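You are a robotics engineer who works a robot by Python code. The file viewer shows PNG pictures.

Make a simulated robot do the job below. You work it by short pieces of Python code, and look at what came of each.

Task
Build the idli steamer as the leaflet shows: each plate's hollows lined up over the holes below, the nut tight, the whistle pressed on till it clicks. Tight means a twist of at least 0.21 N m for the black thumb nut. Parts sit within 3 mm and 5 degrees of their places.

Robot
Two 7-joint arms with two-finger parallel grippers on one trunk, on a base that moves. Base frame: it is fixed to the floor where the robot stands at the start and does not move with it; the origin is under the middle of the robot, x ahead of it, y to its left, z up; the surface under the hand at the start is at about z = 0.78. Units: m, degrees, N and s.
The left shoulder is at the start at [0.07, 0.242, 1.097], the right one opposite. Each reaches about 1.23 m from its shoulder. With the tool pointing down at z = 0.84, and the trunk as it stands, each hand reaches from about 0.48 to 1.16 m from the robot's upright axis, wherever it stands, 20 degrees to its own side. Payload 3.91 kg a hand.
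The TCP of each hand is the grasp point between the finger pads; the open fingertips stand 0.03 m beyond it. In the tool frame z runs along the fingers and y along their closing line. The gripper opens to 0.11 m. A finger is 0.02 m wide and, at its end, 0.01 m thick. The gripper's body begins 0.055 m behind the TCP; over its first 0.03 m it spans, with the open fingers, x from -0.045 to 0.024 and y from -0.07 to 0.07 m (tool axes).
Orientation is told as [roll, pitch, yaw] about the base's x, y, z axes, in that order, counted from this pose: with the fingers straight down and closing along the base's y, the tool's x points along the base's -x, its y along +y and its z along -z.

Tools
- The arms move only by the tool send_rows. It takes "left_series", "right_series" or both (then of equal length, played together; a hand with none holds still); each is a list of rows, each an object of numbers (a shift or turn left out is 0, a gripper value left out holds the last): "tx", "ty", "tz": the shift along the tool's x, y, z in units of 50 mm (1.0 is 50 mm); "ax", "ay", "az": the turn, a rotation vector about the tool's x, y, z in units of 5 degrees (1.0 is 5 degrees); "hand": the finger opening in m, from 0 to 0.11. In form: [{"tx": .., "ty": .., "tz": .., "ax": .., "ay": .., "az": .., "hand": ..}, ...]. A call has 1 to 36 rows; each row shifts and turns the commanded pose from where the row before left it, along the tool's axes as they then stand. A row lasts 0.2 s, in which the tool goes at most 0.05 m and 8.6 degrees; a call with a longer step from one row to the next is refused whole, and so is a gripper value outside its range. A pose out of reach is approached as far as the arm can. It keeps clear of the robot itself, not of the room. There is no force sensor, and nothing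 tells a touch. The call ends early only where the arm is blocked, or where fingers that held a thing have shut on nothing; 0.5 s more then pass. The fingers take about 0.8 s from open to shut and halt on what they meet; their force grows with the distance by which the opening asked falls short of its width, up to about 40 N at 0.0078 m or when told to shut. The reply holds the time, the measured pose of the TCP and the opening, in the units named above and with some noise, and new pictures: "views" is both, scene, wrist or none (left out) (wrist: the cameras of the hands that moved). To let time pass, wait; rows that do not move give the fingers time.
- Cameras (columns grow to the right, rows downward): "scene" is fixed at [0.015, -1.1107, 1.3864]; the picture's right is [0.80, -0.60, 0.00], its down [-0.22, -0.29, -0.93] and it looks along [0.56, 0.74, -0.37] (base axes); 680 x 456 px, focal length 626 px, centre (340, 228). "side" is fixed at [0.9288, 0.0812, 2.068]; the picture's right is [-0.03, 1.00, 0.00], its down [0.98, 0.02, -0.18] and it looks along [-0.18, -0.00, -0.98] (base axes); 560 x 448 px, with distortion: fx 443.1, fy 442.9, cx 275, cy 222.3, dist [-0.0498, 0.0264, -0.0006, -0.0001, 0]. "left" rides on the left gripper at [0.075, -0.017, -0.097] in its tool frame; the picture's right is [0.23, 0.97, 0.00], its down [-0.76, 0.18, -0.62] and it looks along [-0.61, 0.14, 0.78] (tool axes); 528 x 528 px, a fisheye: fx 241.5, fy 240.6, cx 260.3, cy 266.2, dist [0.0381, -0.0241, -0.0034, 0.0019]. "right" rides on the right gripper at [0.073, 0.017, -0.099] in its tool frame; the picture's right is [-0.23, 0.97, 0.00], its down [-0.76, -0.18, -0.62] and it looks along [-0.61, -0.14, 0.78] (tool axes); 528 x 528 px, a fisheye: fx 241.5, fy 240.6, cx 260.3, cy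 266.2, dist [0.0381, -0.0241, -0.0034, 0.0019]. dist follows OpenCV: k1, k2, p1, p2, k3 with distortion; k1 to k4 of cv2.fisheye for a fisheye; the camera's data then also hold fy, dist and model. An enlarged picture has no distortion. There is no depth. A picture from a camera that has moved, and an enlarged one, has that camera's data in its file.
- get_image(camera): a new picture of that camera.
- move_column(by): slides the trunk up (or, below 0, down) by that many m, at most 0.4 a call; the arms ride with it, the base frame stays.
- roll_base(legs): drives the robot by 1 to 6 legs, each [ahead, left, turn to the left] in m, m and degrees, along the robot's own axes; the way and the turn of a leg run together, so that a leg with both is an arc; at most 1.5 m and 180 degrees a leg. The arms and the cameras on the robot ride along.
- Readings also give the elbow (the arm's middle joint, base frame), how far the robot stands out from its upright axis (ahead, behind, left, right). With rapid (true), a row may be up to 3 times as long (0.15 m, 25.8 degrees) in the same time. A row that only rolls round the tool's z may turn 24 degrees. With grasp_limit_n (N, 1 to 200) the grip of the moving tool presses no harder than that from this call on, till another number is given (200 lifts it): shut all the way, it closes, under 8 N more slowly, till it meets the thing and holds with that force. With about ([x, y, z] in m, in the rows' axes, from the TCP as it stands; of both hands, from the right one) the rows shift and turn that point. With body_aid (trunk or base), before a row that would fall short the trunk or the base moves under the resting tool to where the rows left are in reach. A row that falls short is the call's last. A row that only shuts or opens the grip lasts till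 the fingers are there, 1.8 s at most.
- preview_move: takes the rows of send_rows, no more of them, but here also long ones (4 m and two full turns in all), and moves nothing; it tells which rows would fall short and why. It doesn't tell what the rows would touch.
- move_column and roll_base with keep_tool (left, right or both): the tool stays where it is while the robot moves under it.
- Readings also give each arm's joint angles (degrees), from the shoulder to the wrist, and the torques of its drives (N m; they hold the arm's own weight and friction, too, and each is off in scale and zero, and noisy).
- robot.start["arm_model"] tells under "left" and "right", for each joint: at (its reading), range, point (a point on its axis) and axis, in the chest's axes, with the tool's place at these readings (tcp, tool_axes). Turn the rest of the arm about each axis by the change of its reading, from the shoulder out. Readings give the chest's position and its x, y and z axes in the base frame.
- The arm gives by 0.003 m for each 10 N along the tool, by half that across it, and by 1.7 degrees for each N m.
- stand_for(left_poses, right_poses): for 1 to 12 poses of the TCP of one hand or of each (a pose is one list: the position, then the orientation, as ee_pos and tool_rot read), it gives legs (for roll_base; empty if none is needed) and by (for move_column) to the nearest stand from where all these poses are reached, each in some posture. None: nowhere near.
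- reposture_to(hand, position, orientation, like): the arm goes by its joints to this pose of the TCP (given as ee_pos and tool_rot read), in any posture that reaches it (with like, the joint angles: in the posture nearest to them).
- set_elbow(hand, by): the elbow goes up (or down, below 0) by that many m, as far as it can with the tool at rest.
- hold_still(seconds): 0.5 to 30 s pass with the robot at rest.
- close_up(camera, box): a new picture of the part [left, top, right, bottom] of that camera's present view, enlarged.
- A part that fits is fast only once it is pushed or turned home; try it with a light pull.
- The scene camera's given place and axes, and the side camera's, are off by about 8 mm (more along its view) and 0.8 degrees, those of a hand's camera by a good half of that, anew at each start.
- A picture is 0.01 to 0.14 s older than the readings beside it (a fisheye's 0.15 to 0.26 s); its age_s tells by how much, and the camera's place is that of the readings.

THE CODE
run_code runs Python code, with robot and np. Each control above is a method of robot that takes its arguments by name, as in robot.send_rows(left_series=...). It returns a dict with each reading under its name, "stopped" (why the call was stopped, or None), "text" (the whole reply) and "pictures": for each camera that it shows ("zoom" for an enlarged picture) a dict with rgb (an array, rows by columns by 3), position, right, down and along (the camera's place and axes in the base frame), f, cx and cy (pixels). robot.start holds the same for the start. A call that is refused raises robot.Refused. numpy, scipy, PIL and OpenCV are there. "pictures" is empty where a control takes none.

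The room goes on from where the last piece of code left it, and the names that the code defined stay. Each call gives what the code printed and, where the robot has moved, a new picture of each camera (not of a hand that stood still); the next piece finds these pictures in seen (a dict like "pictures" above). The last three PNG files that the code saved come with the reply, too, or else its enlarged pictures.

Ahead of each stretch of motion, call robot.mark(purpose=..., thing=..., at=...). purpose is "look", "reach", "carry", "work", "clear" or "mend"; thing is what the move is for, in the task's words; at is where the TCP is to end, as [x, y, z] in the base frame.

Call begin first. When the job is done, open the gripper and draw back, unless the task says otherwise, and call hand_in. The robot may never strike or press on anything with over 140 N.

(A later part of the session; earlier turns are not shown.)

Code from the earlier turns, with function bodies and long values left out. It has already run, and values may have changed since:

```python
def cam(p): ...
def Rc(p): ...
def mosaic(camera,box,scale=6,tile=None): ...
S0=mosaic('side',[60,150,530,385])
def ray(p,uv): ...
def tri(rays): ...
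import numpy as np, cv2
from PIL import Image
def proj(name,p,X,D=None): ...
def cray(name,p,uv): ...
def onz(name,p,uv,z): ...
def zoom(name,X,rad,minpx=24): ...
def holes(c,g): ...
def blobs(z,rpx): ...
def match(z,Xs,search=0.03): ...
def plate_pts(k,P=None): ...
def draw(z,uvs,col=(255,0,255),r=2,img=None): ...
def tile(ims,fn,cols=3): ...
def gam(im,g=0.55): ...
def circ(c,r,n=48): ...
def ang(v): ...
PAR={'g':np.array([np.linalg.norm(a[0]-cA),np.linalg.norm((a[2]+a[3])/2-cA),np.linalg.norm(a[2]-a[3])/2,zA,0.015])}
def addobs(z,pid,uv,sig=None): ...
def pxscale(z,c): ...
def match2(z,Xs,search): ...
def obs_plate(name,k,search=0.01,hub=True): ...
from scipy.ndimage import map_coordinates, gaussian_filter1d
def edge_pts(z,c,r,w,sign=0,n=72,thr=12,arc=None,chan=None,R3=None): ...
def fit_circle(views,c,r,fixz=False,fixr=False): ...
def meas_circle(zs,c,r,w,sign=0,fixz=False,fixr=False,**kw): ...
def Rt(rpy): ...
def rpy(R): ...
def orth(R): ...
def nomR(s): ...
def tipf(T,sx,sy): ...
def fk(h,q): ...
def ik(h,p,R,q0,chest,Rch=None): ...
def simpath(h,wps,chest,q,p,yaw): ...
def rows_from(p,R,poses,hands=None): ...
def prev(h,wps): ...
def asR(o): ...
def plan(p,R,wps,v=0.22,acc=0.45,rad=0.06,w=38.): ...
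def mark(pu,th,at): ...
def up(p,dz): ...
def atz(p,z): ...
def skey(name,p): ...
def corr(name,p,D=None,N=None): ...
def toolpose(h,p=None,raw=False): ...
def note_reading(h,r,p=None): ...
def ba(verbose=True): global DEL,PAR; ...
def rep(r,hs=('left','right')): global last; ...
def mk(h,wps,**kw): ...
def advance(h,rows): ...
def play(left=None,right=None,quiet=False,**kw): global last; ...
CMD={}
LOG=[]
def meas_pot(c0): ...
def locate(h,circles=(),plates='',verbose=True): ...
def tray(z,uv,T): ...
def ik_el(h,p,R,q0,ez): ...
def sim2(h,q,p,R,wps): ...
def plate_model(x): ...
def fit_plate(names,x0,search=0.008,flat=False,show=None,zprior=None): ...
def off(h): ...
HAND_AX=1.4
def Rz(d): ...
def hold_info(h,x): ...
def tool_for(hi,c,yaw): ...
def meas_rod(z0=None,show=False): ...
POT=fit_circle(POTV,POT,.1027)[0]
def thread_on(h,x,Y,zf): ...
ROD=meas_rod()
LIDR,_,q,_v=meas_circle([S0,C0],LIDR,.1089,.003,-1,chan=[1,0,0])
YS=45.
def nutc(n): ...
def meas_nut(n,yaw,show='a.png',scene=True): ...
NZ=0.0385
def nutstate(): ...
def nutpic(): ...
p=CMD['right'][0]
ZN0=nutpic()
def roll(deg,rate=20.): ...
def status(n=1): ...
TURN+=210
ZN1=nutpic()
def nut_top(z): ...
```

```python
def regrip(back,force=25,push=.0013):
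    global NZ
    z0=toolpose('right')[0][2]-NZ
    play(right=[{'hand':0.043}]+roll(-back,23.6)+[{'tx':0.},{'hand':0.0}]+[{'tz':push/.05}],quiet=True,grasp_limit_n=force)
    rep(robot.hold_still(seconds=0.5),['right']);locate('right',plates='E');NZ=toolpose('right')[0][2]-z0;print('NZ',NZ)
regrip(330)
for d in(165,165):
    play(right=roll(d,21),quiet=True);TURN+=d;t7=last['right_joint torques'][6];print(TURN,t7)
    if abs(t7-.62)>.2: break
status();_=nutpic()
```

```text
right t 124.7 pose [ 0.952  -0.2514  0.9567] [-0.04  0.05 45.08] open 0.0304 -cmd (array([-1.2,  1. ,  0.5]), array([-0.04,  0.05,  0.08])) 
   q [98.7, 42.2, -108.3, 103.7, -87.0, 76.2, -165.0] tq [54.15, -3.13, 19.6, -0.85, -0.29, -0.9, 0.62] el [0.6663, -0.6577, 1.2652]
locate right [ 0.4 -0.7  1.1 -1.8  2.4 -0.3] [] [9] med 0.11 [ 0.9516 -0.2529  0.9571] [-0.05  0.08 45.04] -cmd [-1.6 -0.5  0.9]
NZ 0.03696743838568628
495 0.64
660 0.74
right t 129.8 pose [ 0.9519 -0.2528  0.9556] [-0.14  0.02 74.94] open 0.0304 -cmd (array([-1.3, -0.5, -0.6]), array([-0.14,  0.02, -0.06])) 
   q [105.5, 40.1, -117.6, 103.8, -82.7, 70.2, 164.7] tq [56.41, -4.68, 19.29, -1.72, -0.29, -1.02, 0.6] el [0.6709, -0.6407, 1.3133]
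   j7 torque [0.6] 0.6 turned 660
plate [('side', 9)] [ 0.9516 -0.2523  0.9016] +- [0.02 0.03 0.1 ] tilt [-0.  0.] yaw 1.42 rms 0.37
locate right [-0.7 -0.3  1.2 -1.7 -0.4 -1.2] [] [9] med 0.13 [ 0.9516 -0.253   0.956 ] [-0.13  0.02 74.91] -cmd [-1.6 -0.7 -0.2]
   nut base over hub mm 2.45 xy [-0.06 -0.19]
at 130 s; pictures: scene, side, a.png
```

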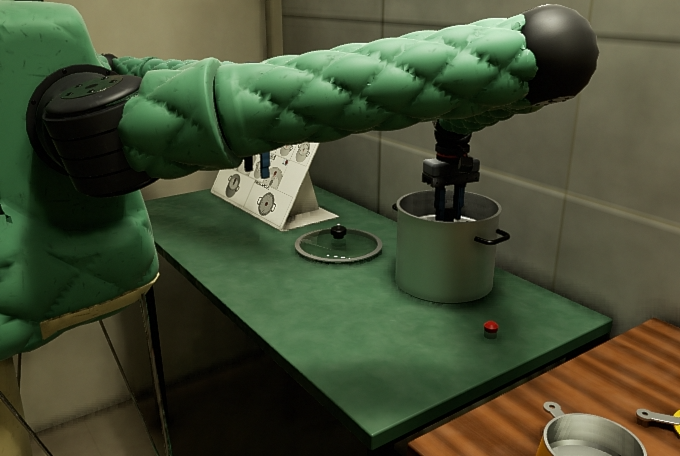

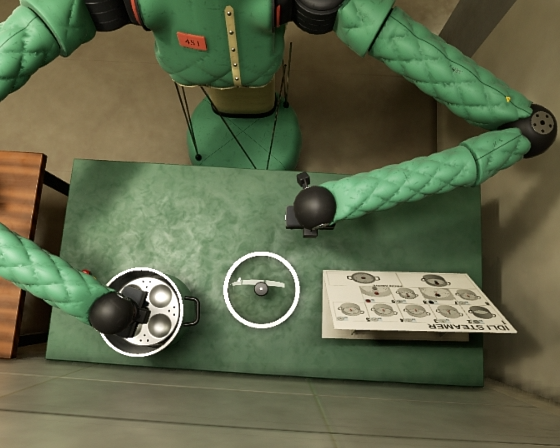

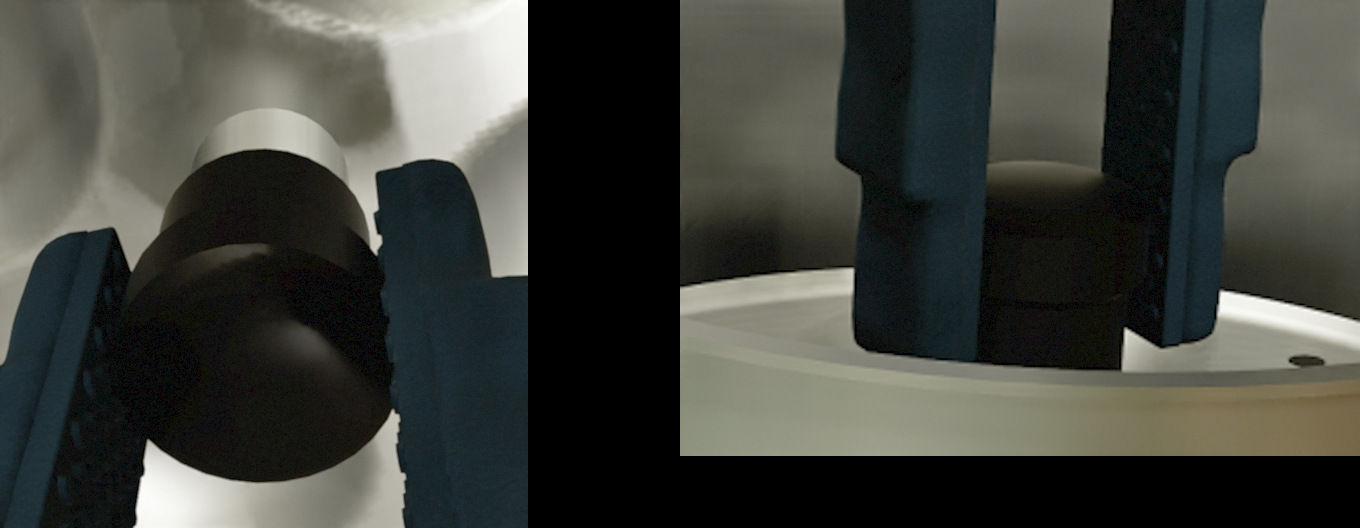

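```python
regrip(330,push=.004)
for d in(165,165):
    play(right=roll(d,21),quiet=True);TURN+=d;t7=last['right_joint torques'][6];print(TURN,t7)
    xe=fit_plate(['side'],[*PAR['plE'][:2],.9016,0,0,PAR['plE'][2]],flat=True,zprior=1e-4)
    if abs(t7-.62)>.2 or xe is None or abs(xe[5]-PAR['plE'][2])>.012: break
status();_=nutpic()
```

```text
right t 135.4 pose [ 0.9524 -0.2524  0.9548] [ 0.08  0.05 45.05] open 0.0305 -cmd (array([-0.8, -0.1,  2.6]), array([0.08, 0.05, 0.05])) 
   q [98.0, 42.2, -108.0, 103.4, -87.4, 76.1, -165.1] tq [50.65, -3.4, 15.96, -0.6, -0.59, -1.07, 0.67] el [0.6638, -0.6546, 1.2707]
locate right [-0.1 -0.5  1.4 -0.4  1.1  0.2] [] [9] med 0.16 [ 0.9518 -0.2523  0.9558] [ 0.08  0.06 45.1 ] -cmd [-1.3 -0.   3.6]
NZ 0.03677041449898
825 0.7
plate [('side', 7)] [ 0.9518 -0.2529  0.9016] +- [0.02 0.03 0.1 ] tilt [-0.  0.] yaw 1.26 rms 0.46
990 0.5
plate [('side', 9)] [ 0.9518 -0.2529  0.9016] +- [0.02 0.03 0.1 ] tilt [-0.  0.] yaw 1.25 rms 0.4
right t 140.2 pose [ 0.9524 -0.2512  0.9545] [ 0.04 -0.05 75.07] open 0.0305 -cmd (array([-0.8,  1.1,  2.3]), array([ 0.04, -0.05,  0.07])) 
   q [104.5, 40.2, -116.7, 103.5, -83.1, 70.6, 164.4] tq [52.35, -4.82, 17.21, -1.75, -0.64, -1.04, 0.65] el [0.6723, -0.6435, 1.3117]
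   j7 torque [0.65] 0.65 turned 990
plate [('side', 9)] [ 0.9519 -0.2529  0.9016] +- [0.02 0.03 0.1 ] tilt [-0.  0.] yaw 1.25 rms 0.34
locate right [-0.  -1.9  1.6 -1.1  1.4 -1.8] [] [9] med 0.09 [ 0.9521 -0.2529  0.9548] [ 0.04 -0.02 75.03] -cmd [-1.1 -0.6  2.6]
   nut base over hub mm 1.38 xy [ 0.3  -0.09]
at 140 s; pictures: scene, side, a.png
```

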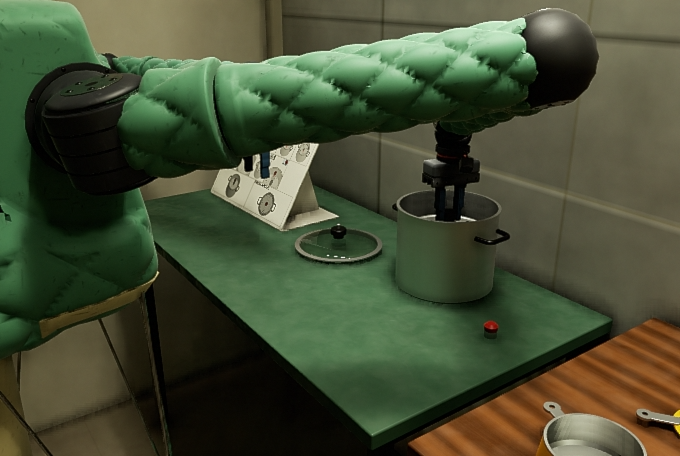

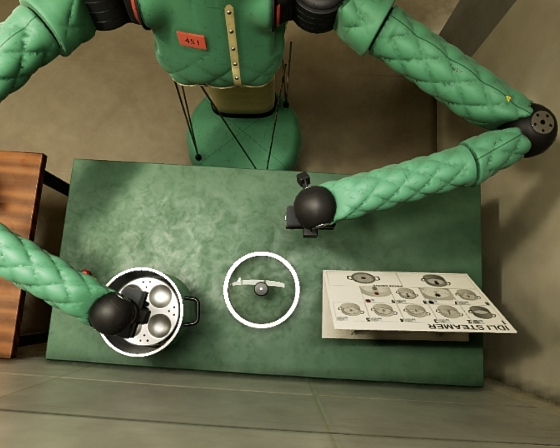

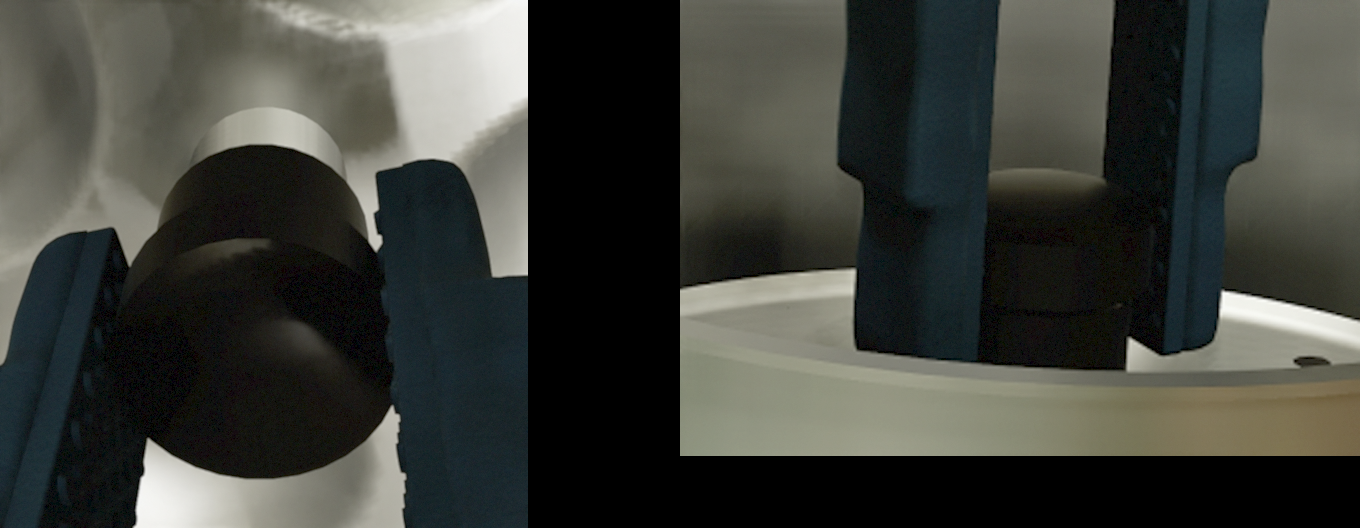

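```python
def regrip(back,force=25,push=.004,ease=.003):
    global NZ
    z0=toolpose('right')[0][2]-NZ
    play(right=[{'tz':-ease/.05},{'hand':0.043}]+roll(-back,23.6)+[{'tx':0.},{'hand':0.0}]+[{'tz':push/.05}],quiet=True,grasp_limit_n=force)
    rep(robot.hold_still(seconds=0.5),['right']);locate('right',plates='E');NZ=toolpose('right')[0][2]-z0;print('NZ',NZ)
regrip(330,force=16,push=.0042,ease=.0032)
for d in(66,44,44,44,44,44,44):
    play(right=roll(d,22),quiet=True);TURN+=d;t7=last['right_joint torques'][6];print(TURN,t7,last['right_tool_rot'][2],rpy(CMD['right'][1])[2].round(1),end=' ')
    xe=fit_plate(['side'],[*PAR['plE'][:2],.9016,0,0,PAR['plE'][2]],flat=True,zprior=1e-4)
    if abs(t7-.62)>.17 or xe is None or abs(xe[5]-PAR['plE'][2])>.012: break
status(2);_=nutpic()
```

```text
right t 146.1 pose [ 0.9521 -0.2518  0.9553] [ 0.04  0.19 45.13] open 0.031 -cmd (array([-1.1,  0.5,  4.1]), array([0.04, 0.19, 0.13])) 
   q [97.8, 42.2, -107.7, 103.4, -87.5, 76.6, -165.2] tq [50.64, -4.34, 16.34, 1.47, 0.18, -1.05, 0.68] el [0.6676, -0.6558, 1.2663]
locate right [ 0.5 -0.8 -0.2 -1.4 -0.1  1. ] [] [9] med 0.05 [ 0.9519 -0.2529  0.9547] [ 0.03  0.22 45.11] -cmd [-1.2 -0.6  3.5]
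NZ 0.036759359219467935
1056 0.51 -20.7 -21.0 plate [('side', 6)] [ 0.9519 -0.2526  0.9016] +- [0.03 0.04 0.1 ] tilt [-0.  0.] yaw 1.23 rms 0.23
1100 0.77 -64.6 -65.0 plate [('side', 9)] [ 0.952  -0.2526  0.9016] +- [0.02 0.03 0.1 ] tilt [-0.  0.] yaw 1.25 rms 0.37
1144 0.66 -108.8 -109.0 plate [('side', 9)] [ 0.952  -0.2526  0.9016] +- [0.02 0.03 0.1 ] tilt [-0.  0.] yaw 1.25 rms 0.41
1188 0.65 -153.0 -153.0 plate [('side', 9)] [ 0.952  -0.2526  0.9016] +- [0.02 0.03 0.1 ] tilt [-0.  0.] yaw 1.25 rms 0.43
1232 0.77 163.1 163.0 plate [('side', 9)] [ 0.952  -0.2526  0.9016] +- [0.02 0.03 0.1 ] tilt [-0.  0.] yaw 1.24 rms 0.46
1276 0.71 118.8 119.0 plate [('side', 9)] [ 0.952  -0.2526  0.9016] +- [0.02 0.03 0.1 ] tilt [-0.  0.] yaw 1.25 rms 0.45
1320 0.6 75.2 75.0 plate [('side', 9)] [ 0.952  -0.2526  0.9016] +- [0.02 0.03 0.1 ] tilt [-0.  0.] yaw 1.24 rms 0.43
right t 153.1 pose [ 0.9527 -0.2521  0.9537] [ 0.    0.05 75.03] open 0.031 -cmd (array([-0.5,  0.2,  2.5]), array([0.  , 0.05, 0.03])) 
   q [104.3, 40.4, -116.3, 103.6, -83.4, 70.9, 164.5] tq [53.34, -3.0, 16.25, 0.06, -0.13, -0.6, 0.6] el [0.6706, -0.6389, 1.3099]
   j7 torque [0.63, 0.6] 0.615 turned 1320
plate [('side', 9)] [ 0.952  -0.2526  0.9016] +- [0.02 0.03 0.1 ] tilt [-0. -0.] yaw 1.24 rms 0.46
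locate right [-0.  -0.3  0.1 -1.3  0.5 -0.9] [] [9] med 0.1 [ 0.9522 -0.2527  0.9535] [ 0.02  0.08 75.02] -cmd [-1.  -0.4  2.3]
   nut base over hub mm 0.18 xy [0.43 0.04]
at 153 s; pictures: scene, side, a.png
```

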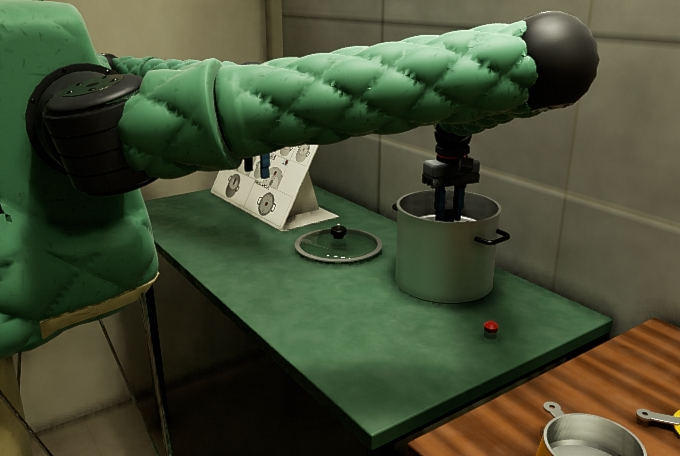

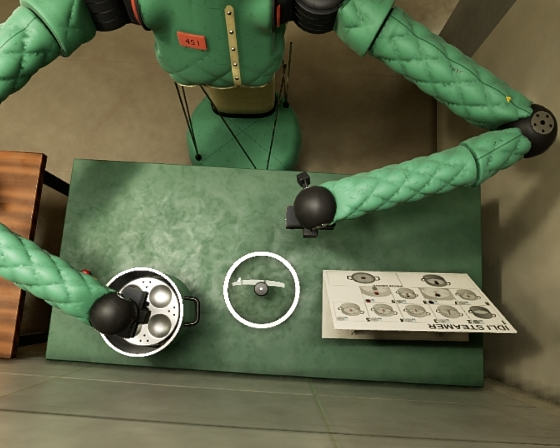

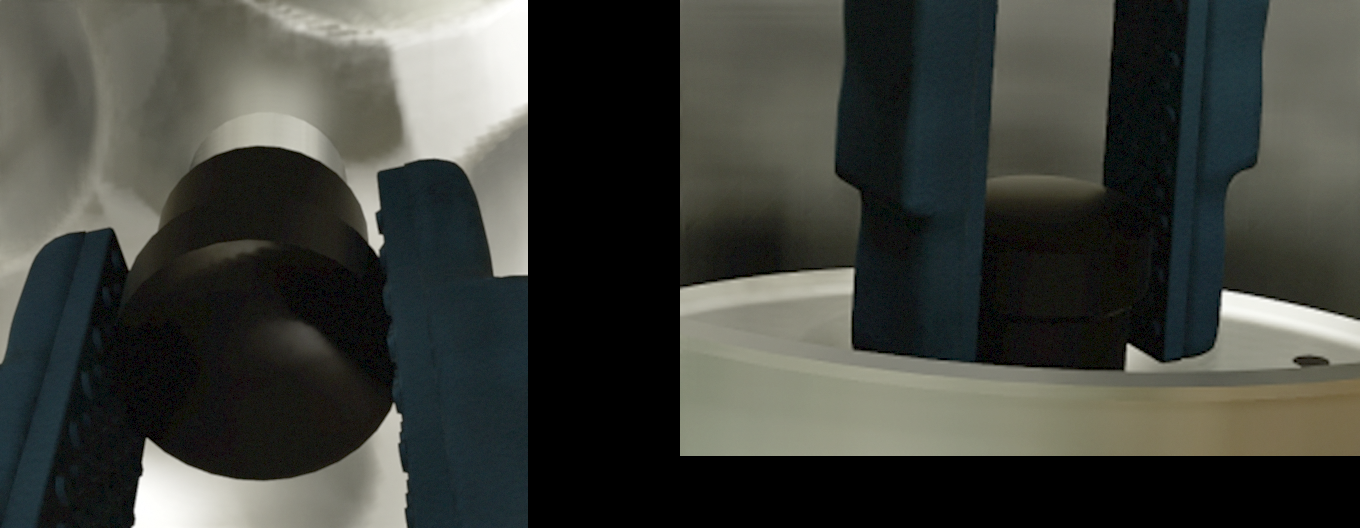

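```python
regrip(240,force=20,push=.005,ease=.003)
for i in range(12):
    d=20
    play(right=roll(d,20),quiet=True);TURN+=d;t7=last['right_joint torques'][6];print(TURN,t7,last['right_tool_rot'][2],rpy(CMD['right'][1])[2].round(1),end=' ')
    xe=fit_plate(['side'],[*PAR['plE'][:2],.9016,0,0,PAR['plE'][2]],flat=True,zprior=1e-4)
    if abs(t7-.63)>.2 or xe is None or abs(xe[5]-PAR['plE'][2])>.012: break
status(3);_=nutpic()
```

```text
right t 158.3 pose [ 0.9522 -0.2518  0.9543] [ -0.2   -0.03 -44.76] open 0.0305 -cmd (array([-1. ,  0.5,  5.1]), array([-0.2 , -0.03,  0.24])) 
   q [100.0, 41.7, -110.2, 103.4, -86.0, 75.2, -75.4] tq [47.58, -4.0, 14.42, -0.47, -0.5, -1.21, 0.61] el [0.6687, -0.6512, 1.2761]
locate right [ 0.  -0.5 -0.2  0.4  0.4 -1. ] [] [9] med 0.08 [ 0.9518 -0.2518  0.9542] [ -0.21  -0.02 -44.78] -cmd [-1.4  0.5  5. ]
NZ 0.03742755158334943
1340 0.81 -64.9 -65.0 plate [('side', 9)] [ 0.952  -0.2526  0.9016] +- [0.02 0.03 0.1 ] tilt [-0.  0.] yaw 1.24 rms 0.44
1360 0.66 -84.7 -85.0 plate [('side', 9)] [ 0.952  -0.2526  0.9016] +- [0.02 0.03 0.1 ] tilt [-0.  0.] yaw 1.23 rms 0.41
1380 0.59 -104.5 -105.0 plate [('side', 9)] [ 0.9521 -0.2526  0.9016] +- [0.02 0.03 0.1 ] tilt [-0.  0.] yaw 1.23 rms 0.39
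1400 0.66 -124.7 -125.0 plate [('side', 6)] [ 0.9521 -0.2526  0.9016] +- [0.03 0.04 0.1 ] tilt [0. 0.] yaw 1.23 rms 0.34
1420 0.67 -144.6 -145.0 plate [('side', 9)] [ 0.952  -0.2526  0.9016] +- [0.02 0.03 0.1 ] tilt [-0. -0.] yaw 1.16 rms 1.77
1440 0.71 -164.3 -165.0 plate [('side', 9)] [ 0.952  -0.2526  0.9016] +- [0.02 0.03 0.1 ] tilt [-0.  0.] yaw 1.1 rms 0.42
1460 0.82 175.6 175.0 plate [('side', 9)] [ 0.952  -0.2526  0.9016] +- [0.02 0.03 0.1 ] tilt [-0. -0.] yaw 1.07 rms 0.4
1480 0.82 156.0 155.0 plate [('side', 9)] [ 0.952  -0.2526  0.9016] +- [0.02 0.03 0.1 ] tilt [ 0. -0.] yaw 1.05 rms 0.43
1500 0.85 135.4 135.0 plate [('side', 3)] [ 0.9525 -0.2521  0.9016] +- [0.04 0.24 0.1 ] tilt [0. 0.] yaw -3.77 rms 0.38
right t 165.8 pose [ 0.9526 -0.2507  0.9518] [ -0.01   0.2  135.3 ] open 0.0304 -cmd (array([-0.6,  1.6,  2.6]), array([-0.01,  0.2 ,  0.3 ])) 
   q [102.2, 41.0, -113.7, 103.6, -85.1, 72.5, 104.6] tq [53.09, -3.51, 17.44, 0.84, 0.27, -0.52, 0.88] el [0.6715, -0.6475, 1.2942]
   j7 torque [0.84, 0.81, 0.88] 0.843 turned 1500
plate [('side', 3)] [ 0.9524 -0.2522  0.9016] +- [0.03 0.22 0.1 ] tilt [ 0. -0.] yaw -3.86 rms 0.42
locate right [ 0.4 -1.8 -0.2 -0.7  0.  -1.3] [] [9] med 0.12 [ 0.9528 -0.2523  0.9515] [  0.02   0.22 135.33] -cmd [-0.4 -0.   2.3]
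   nut base over hub mm -2.53 xy [0.75 0.56]
at 166 s; pictures: scene, right, side, a.png
```

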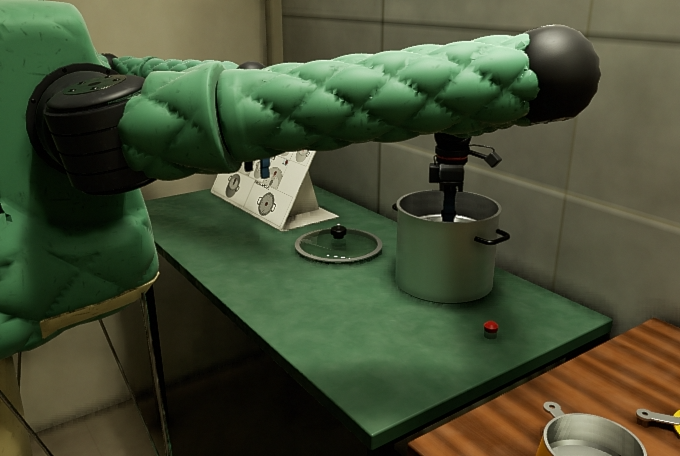

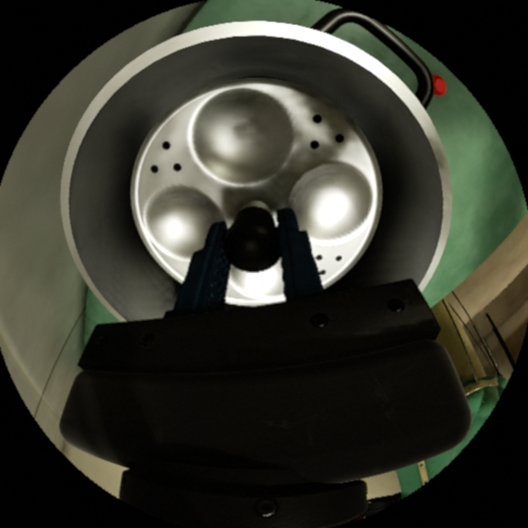

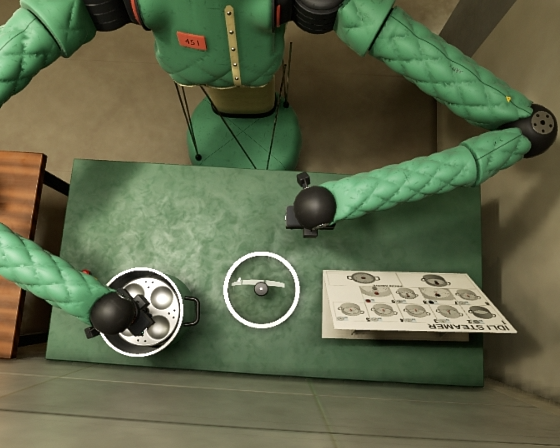

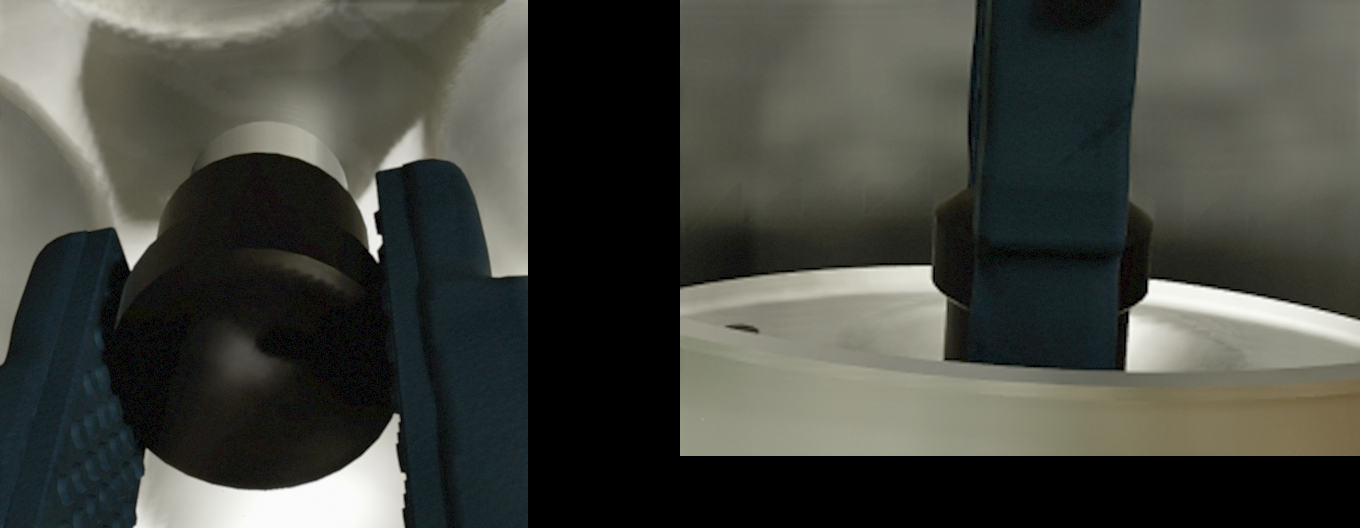

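```python
meas_pot(POT)
S1=mosaic('side',[80,255,210,365]);S1['name']='side'
ref=S0['rgb'][630:630+660,120:120+780]
tile([gam(S1['rgb'],.8),np.dstack([gam(S1['rgb'])[...,1],gam(ref)[...,1],gam(ref)[...,1]])],'a.png')
zs_=zoom('side',[.952,-.168,.89],.05,minpx=24)
Image.fromarray(cv2.resize(zs_['rgb'],None,fx=2,fy=2,interpolation=cv2.INTER_CUBIC)).save('e.png')
print([ (l[1],round(rpy(l[3])[2]-rpy(l[4][1])[2],2)) for l in LOG if l[0]=='right' and l[4] is not None][-14:])
```

```text
pot [ 0.9517 -0.2512  0.9587] 0.1089 (96, 105, 0.064) [ 0.9518 -0.2513  0.9587] 0.1026 (112, 117, 0.059)
[(110.3, np.float64(-0.35)), (111.4, np.float64(-0.31)), (112.6, np.float64(-0.37)), (113.5, np.float64(-0.37)), (116.2, np.float64(-0.35)), (119.2, np.float64(0.19)), (124.7, np.float64(0.08)), (129.8, np.float64(-0.06)), (135.4, np.float64(0.05)), (140.2, np.float64(0.07)), (146.1, np.float64(0.13)), (153.1, np.float64(0.03)), (158.3, np.float64(0.24)), (165.8, np.float64(0.3))]
at 166 s; pictures: a.png, e.png
```

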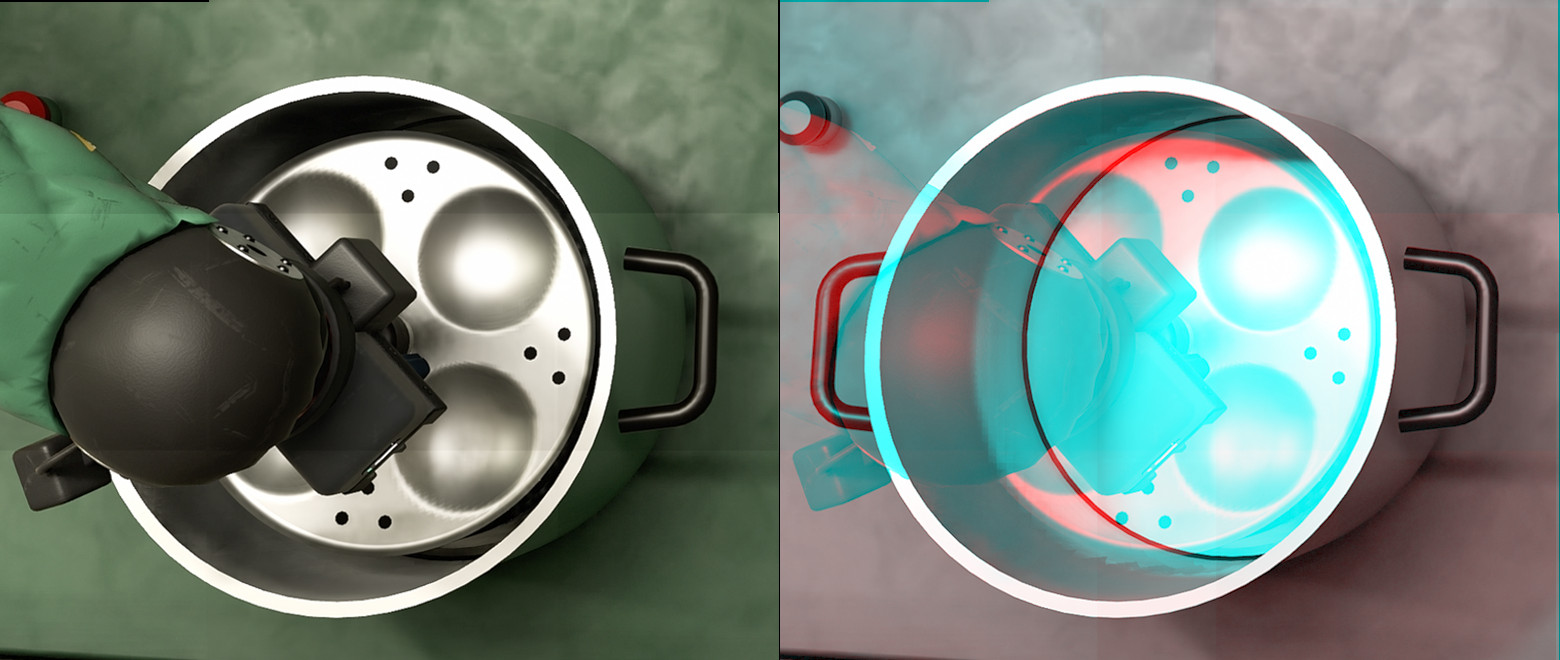

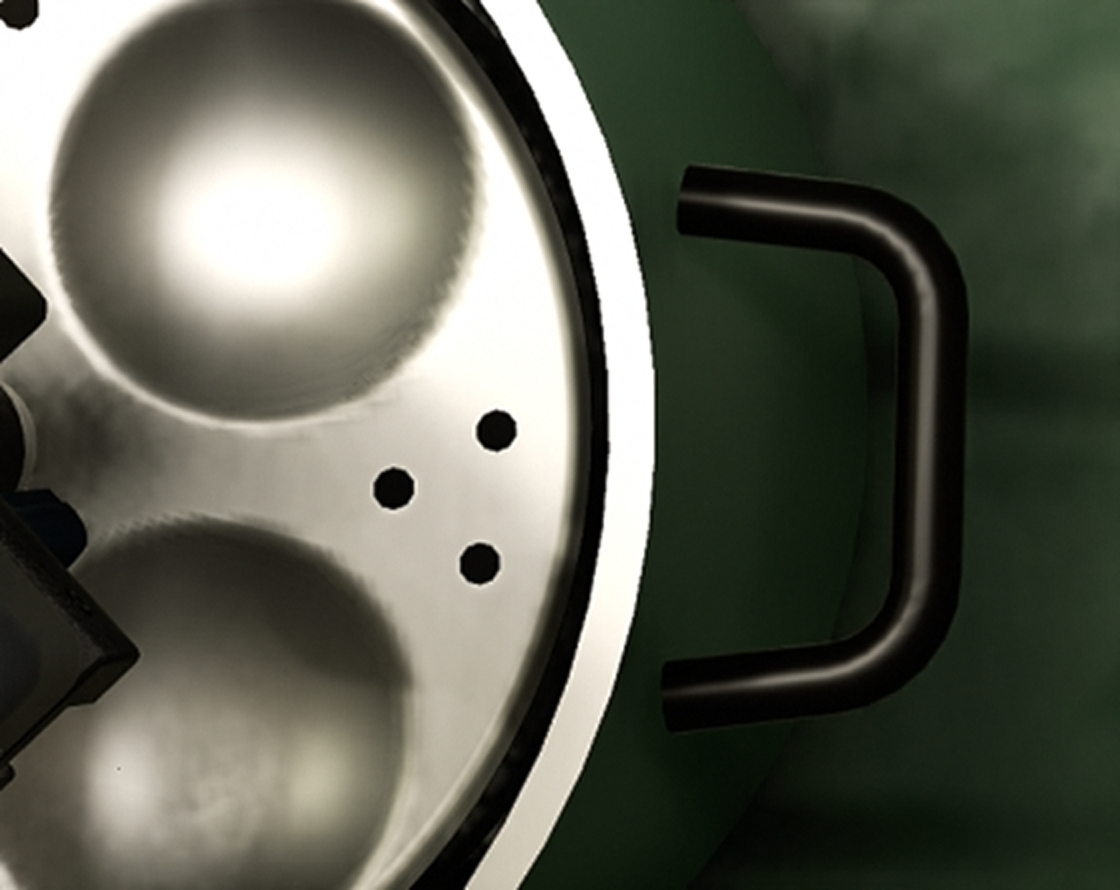

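View /workdir/runs/start0/e.png

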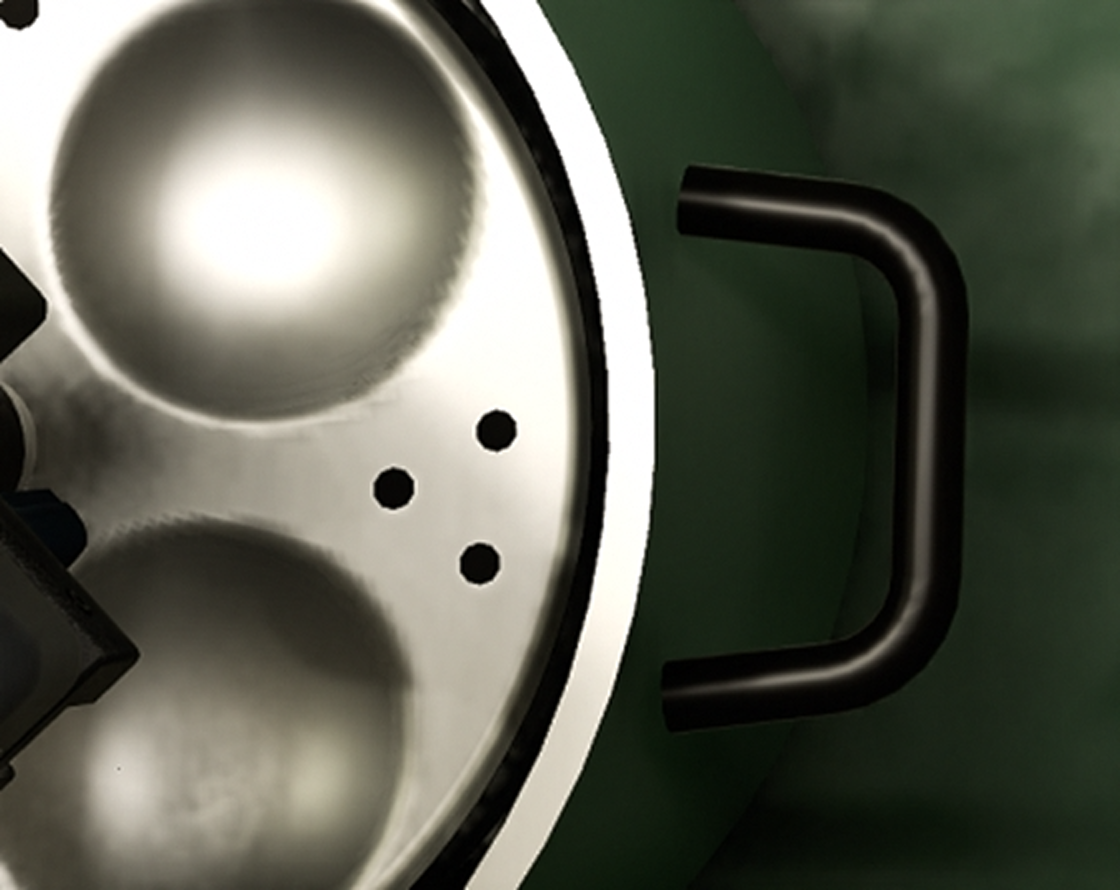

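```python
xe=fit_plate(['side'],[.9522,-.2526,.9016,0,0,np.radians(-3.9)],flat=True,zprior=1e-4,show='a.png');PAR['plE'][:3]=[xe[0],xe[1],xe[5]]
play(right=[{'hand':0.0},{'tz':.0026/.05},{'tz':.0026/.05}],quiet=True,grasp_limit_n=40)
for i in range(10):
    d=7
    play(right=roll(d,20),quiet=True);TURN+=d;t=[last['right_joint torques'][6],robot.hold_still(seconds=0.5)['right_joint torques'][6]];print(TURN,t,last['right_tool_rot'][2],rpy(CMD['right'][1])[2].round(1),last['right_ee_pos'][2],end=' ')
    xe=fit_plate(['side'],[*PAR['plE'][:2],.9016,0,0,PAR['plE'][2]],flat=True,zprior=1e-4)
    if np.mean(t)-.635>.33 or xe is None or abs(xe[5]-PAR['plE'][2])>.012: break
status(4)
```

```text
plate [('side', 8)] [ 0.9524 -0.2523  0.9016] +- [0.02 0.03 0.1 ] tilt [-0. -0.] yaw -3.93 rms 0.47
1507 [1.12, 1.02] 129.2 128.0 0.9518 plate [('side', 8)] [ 0.9524 -0.2523  0.9016] +- [0.02 0.03 0.1 ] tilt [-0.  0.] yaw -4.0 rms 0.44
right t 169.7 pose [ 0.9524 -0.2512  0.9509] [ -0.2    0.38 128.68] open 0.0302 -cmd (array([-0.7,  1.1,  6.9]), array([-0.2 ,  0.38,  0.68])) 
   q [103.0, 40.7, -114.8, 103.6, -84.8, 71.8, 111.3] tq [44.04, -4.96, 12.32, 0.54, 0.36, -0.9, 0.87] el [0.6698, -0.6451, 1.2974]
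   j7 torque [0.89, 0.84, 0.9, 0.87] 0.875 turned 1507
plate [('side', 9)] [ 0.9524 -0.2522  0.9016] +- [0.02 0.03 0.1 ] tilt [0. 0.] yaw -4.1 rms 0.43
locate right [ 0.5 -0.5  1.2 -1.8  1.1  0. ] [] [9] med 0.08 [ 0.9526 -0.2523  0.9513] [ -0.19   0.4  128.66] -cmd [-0.6 -0.   7.3]
   nut base over hub mm -2.75 xy [0.78 0.55]
at 170 s; pictures: scene, right, side, a.png
```

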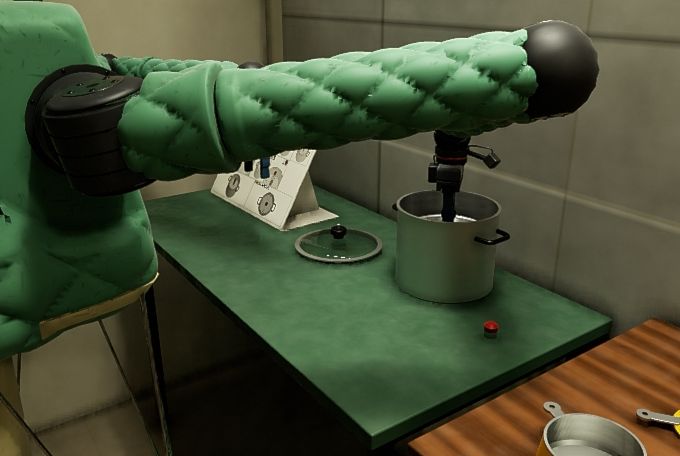

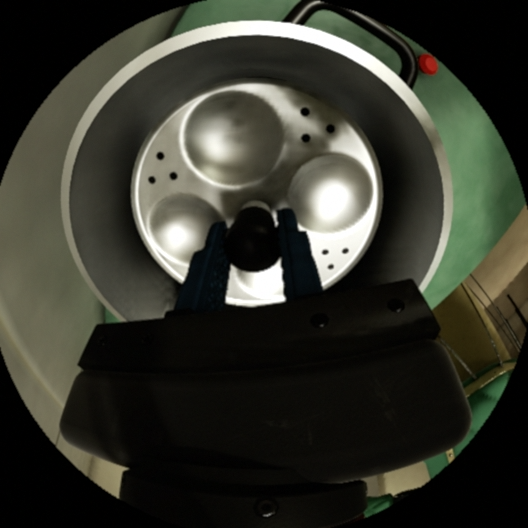

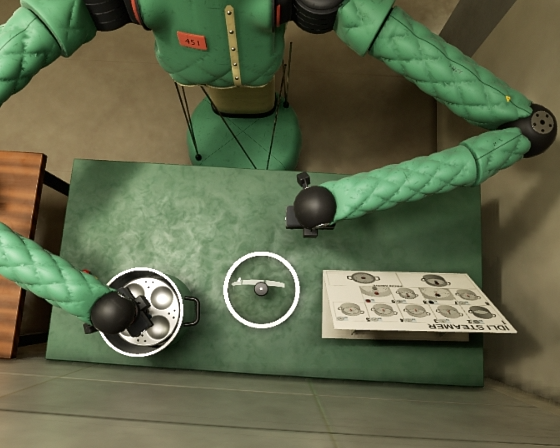

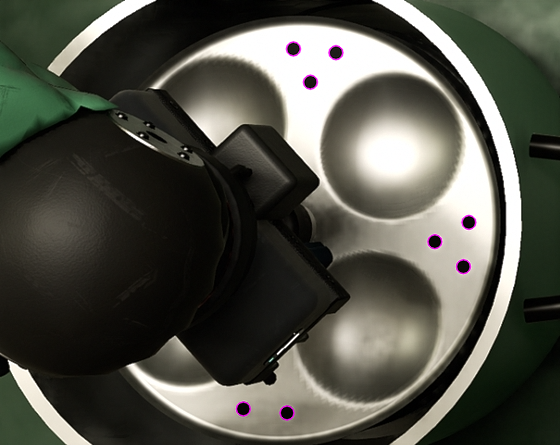

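```python
za=robot.close_up(camera='right',box=[205,180,305,280])['pictures']['zoom']
play(right=[{'az':1.},{'az':1.}],quiet=True);TURN+=10
r=last;cy=rpy(CMD['right'][1])[2]
for i in range(4):
    print(r['t'],round(r['right_joint torques'][6]-.635,2),round(r['right_tool_rot'][2]-cy,2),round(rpy(toolpose('right',raw=True)[1])[2]-cy,2),r['right_ee_pos'][2],r['right_opening'])
    if i<3: r=robot.hold_still(seconds=.5)
status(1)
zb=robot.close_up(camera='right',box=[205,180,305,280])['pictures']['zoom']
tile([gam(za['rgb'],.4),gam(zb['rgb'],.4)],'a.png')
```

```text
170.5 0.36 1.1 1.09 0.9516 0.0302
171.0 0.35 1.0 0.98 0.9516 0.0302
171.5 0.38 0.8 0.85 0.9516 0.0302
172.0 0.2 0.7 0.73 0.9516 0.0302
right t 172.5 pose [ 0.9528 -0.2509  0.9507] [ -0.1    0.08 118.62] open 0.0302 -cmd (array([-0.4,  1.4,  6.7]), array([-0.1 ,  0.08,  0.62])) 
   q [102.9, 40.7, -114.7, 103.4, -84.4, 71.8, 121.2] tq [43.41, -3.44, 10.1, 0.53, 0.23, -0.81, 0.91] el [0.6698, -0.6451, 1.2974]
   j7 torque [0.91] 0.91 turned 1517
plate [('side', 3)] [ 0.9527 -0.2518  0.9016] +- [0.04 0.22 0.1 ] tilt [-0.  0.] yaw -8.26 rms 0.26
locate right [ 0.2 -0.5  1.5 -0.7 -0.2 -0.8] [] [9] med 0.13 [ 0.9529 -0.2519  0.9512] [ -0.1    0.11 118.6 ] -cmd [-0.3  0.4  7.2]
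   nut base over hub mm -2.86 xy [0.97 1.06]
at 172 s; pictures: scene, right, side, a.png
```

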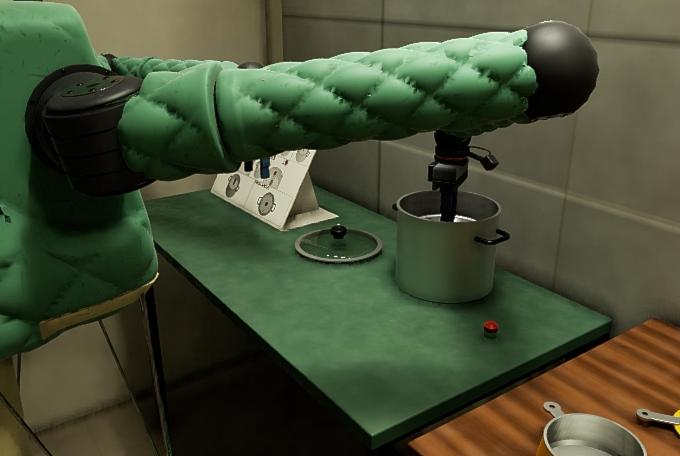

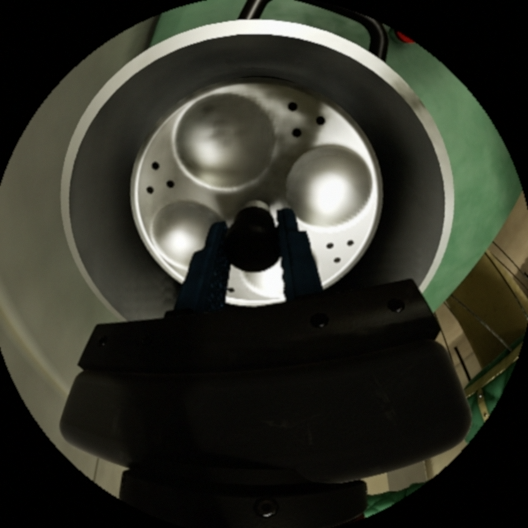

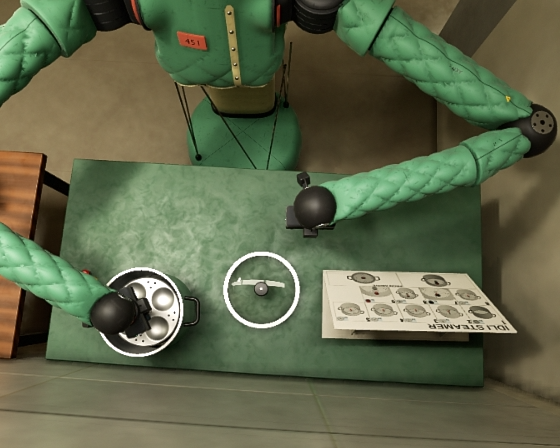

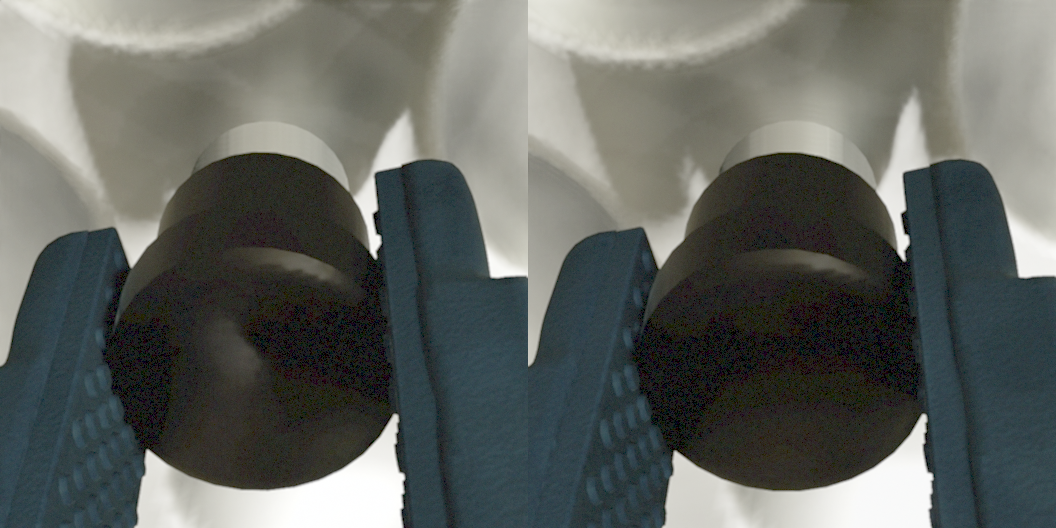

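```python
xe=fit_plate(['side'],[*PAR['plE'][:2],.9016,0,0,PAR['plE'][2]],flat=True,zprior=1e-4);PAR['plE'][:3]=[xe[0],xe[1],xe[5]]
dy=HAND_AX-np.degrees(xe[5]);print(dy)
p,R=CMD['right']
mark('mend','stand with plates',up(p,.0083))
rows=mk('right',[(up(p,.0083)+[0,.0006,0],R,None)],v=.02)
s=np.diff((1-np.cos(np.linspace(0,np.pi,8)))/2)
play(right=rows+[{'az':float(-(dy+.3)*k/5)} for k in s],quiet=True);print('torque',last['right_joint torques'][6]-.635)
PAR['plE'][2]=np.radians(HAND_AX)
status(2)
```

```text
plate [('side', 9)] [ 0.9526 -0.2519  0.9016] +- [0.02 0.03 0.1 ] tilt [-0.  0.] yaw -8.3 rms 0.47
9.704869419840179
torque 0.07499999999999996
right t 175.9 pose [ 0.9513 -0.2519  0.9504] [ -0.01   0.11 128.22] open 0.0302 -cmd (array([-1.9, -0.1, -1.9]), array([-0.01,  0.11,  0.22])) 
   q [102.6, 41.0, -114.0, 103.8, -84.8, 72.3, 111.8] tq [58.65, -3.24, 21.2, -0.42, 0.25, -0.58, 0.55] el [0.6699, -0.6473, 1.2965]
   j7 torque [0.74, 0.55] 0.645 turned 1517
plate [('side', 9)] [ 0.9516 -0.252   0.9016] +- [0.02 0.03 0.1 ] tilt [-0.  0.] yaw 0.98 rms 0.33
locate right [ 1.6 -0.2  1.1 -0.9  1.5  1.1] [] [10] med 0.15 [ 0.9519 -0.2521  0.9511] [ -0.02   0.1  128.21] -cmd [-1.3 -0.4 -1.2]
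   nut base over hub mm -2.92 xy [-0.11  0.86]
at 176 s; pictures: scene, right, side, 827_zoom.png, 834_zoom.png, 836_zoom.png
```

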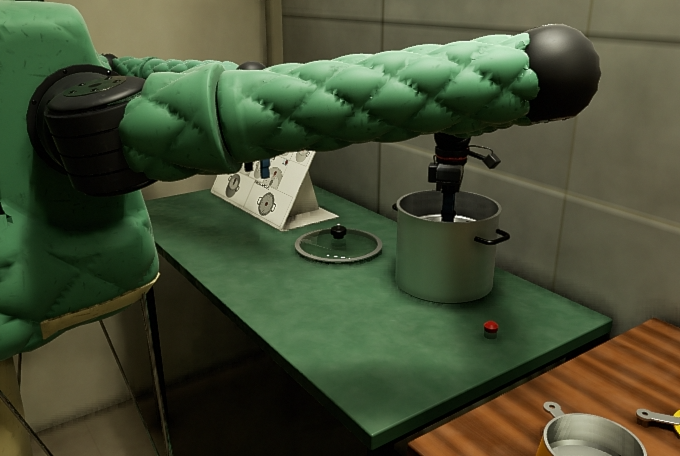

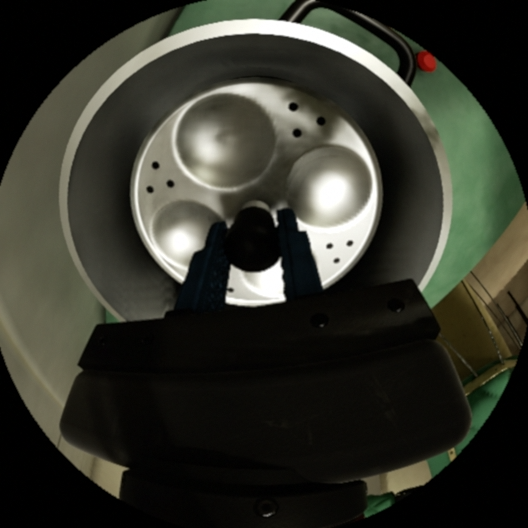

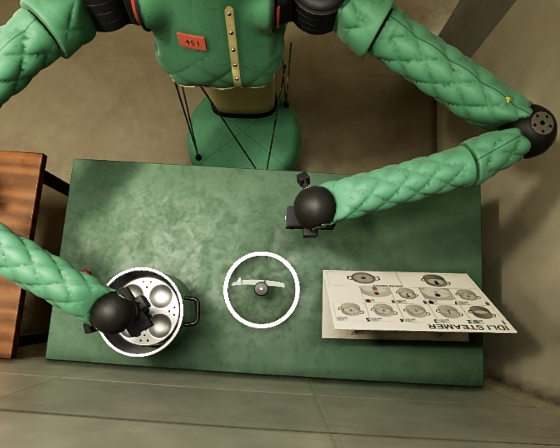

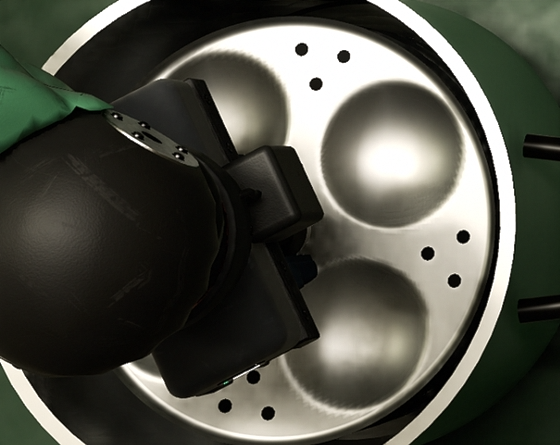

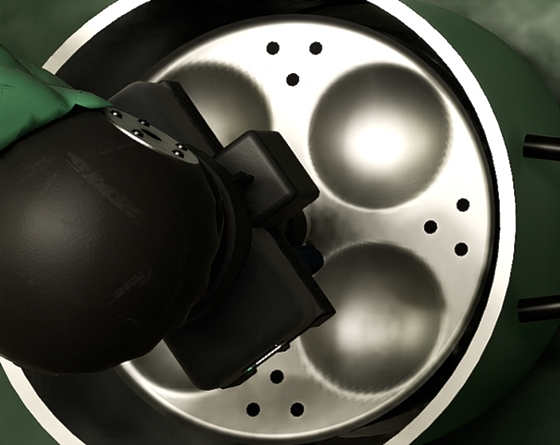

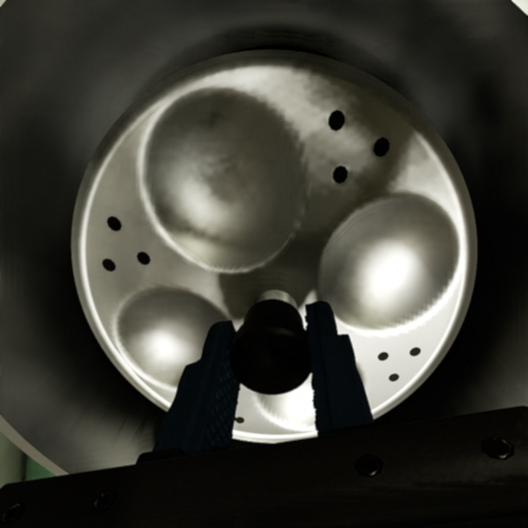

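```python
zk=zoom('side',atz(LIDR,.83),.025,minpx=16);zk2=zoom('scene',atz(LIDR,.825),.025,minpx=16)
PIN0,r_,q,_v=meas_circle([zk],atz(LIDR,.8408),.003,.0015,-1,fixz=True);print(PIN0,r_,q)
def knobc(c): return np.vstack([circ(c,.003,10),circ(up(c,-.012),.004,10),circ(up(c,-.014),.02,24),circ(up(c,-.025),.02,24),circ(up(c,-.035),.013,24)])
imk=[draw({'rgb':gam(z['rgb'])},proj(z['name'],z,knobc(PIN0)),r=.6) for z in(zk,zk2)]
p,R=CMD['right'];YW=128.
mark('clear','black thumb nut',[.92,-.326,1.03])
play(right=[{'hand':0.05,'tz':.0005/.05},{'hand':0.05}],quiet=True)
mark('reach','lid and whistle',atz(LIDR,.842))
play(right=mk('right',[(atz(p,1.025),YW,None,.15),([.92,-.326,1.03],YW,None,.15)],rad=.025),left=mk('left',[(atz(LIDR,.93)+[-.01,.008,0],0,None),(atz(LIDR,.885),0,None)]),quiet=True)
rep(robot.hold_still(seconds=.5))
P4=fit_plate(['side'],[*PAR['plE'][:2],.9016,0,0,PAR['plE'][2]],flat=True);PAR['plE'][:3]=[P4[0],P4[1],P4[5]]
locate('right',[(POT,.1089,-1,(200,380))],'E')
def avgzoom(name,X,rad,n=6,minpx=24):
    zs=[zoom(name,X,rad,minpx) for i in range(n)];z=dict(zs[0]);z['rgb']=np.mean([a['rgb'].astype(float) for a in zs],0);return z
zv=avgzoom('right',[.9516,-.252-.084,.874],.055,n=3)
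zv2=avgzoom('side',[.9516,-.252+.084,.874],.05,n=3)
tile(imk,'a.png');tile([cv2.resize(gam(z['rgb'],.45),None,fx=1.6,fy=1.6) for z in(zv,zv2)],'b.png')
```

```text
[0.8863 0.0451 0.8408] 0.0030298164001864173 (72, 72, 0.02)
left t 180.4 pose [0.8863 0.0451 0.8852] [-0.12  0.2   0.06] open 0.0658 -cmd (array([ 0.1, -0.2,  0.2]), array([-0.12,  0.2 ,  0.06])) 
   q [75.5, 41.8, -87.0, 110.7, -102.7, 87.3, -110.9] tq [33.57, -0.63, 19.66, 6.7, 0.47, 0.0, -0.97] el [0.6615, 0.499, 1.1104]
right t 180.4 pose [ 0.918  -0.3246  1.0297] [  0.07  -0.03 128.26] open 0.0504 -cmd (array([-2. ,  1.4, -0.3]), array([ 0.07, -0.03,  0.26])) 
   q [109.4, 50.0, -113.6, 109.8, -81.6, 77.7, 108.1] tq [50.74, -8.22, 20.04, -0.66, -0.04, -0.78, 0.67] el [0.6006, -0.71, 1.3264]
plate [('side', 12)] [ 0.9517 -0.2521  0.9014] +- [0.02 0.08 0.26] tilt [-0.  0.] yaw 0.99 rms 0.32
locate right [ 1.2 -0.2  1.2 -0.8 -0.6  0.2] [34] [9] med 0.15 [ 0.9181 -0.325   1.0301] [  0.04  -0.01 128.23] -cmd [-1.9  1.   0.1]
at 180 s; pictures: scene, right, left, side, a.png, b.png
```

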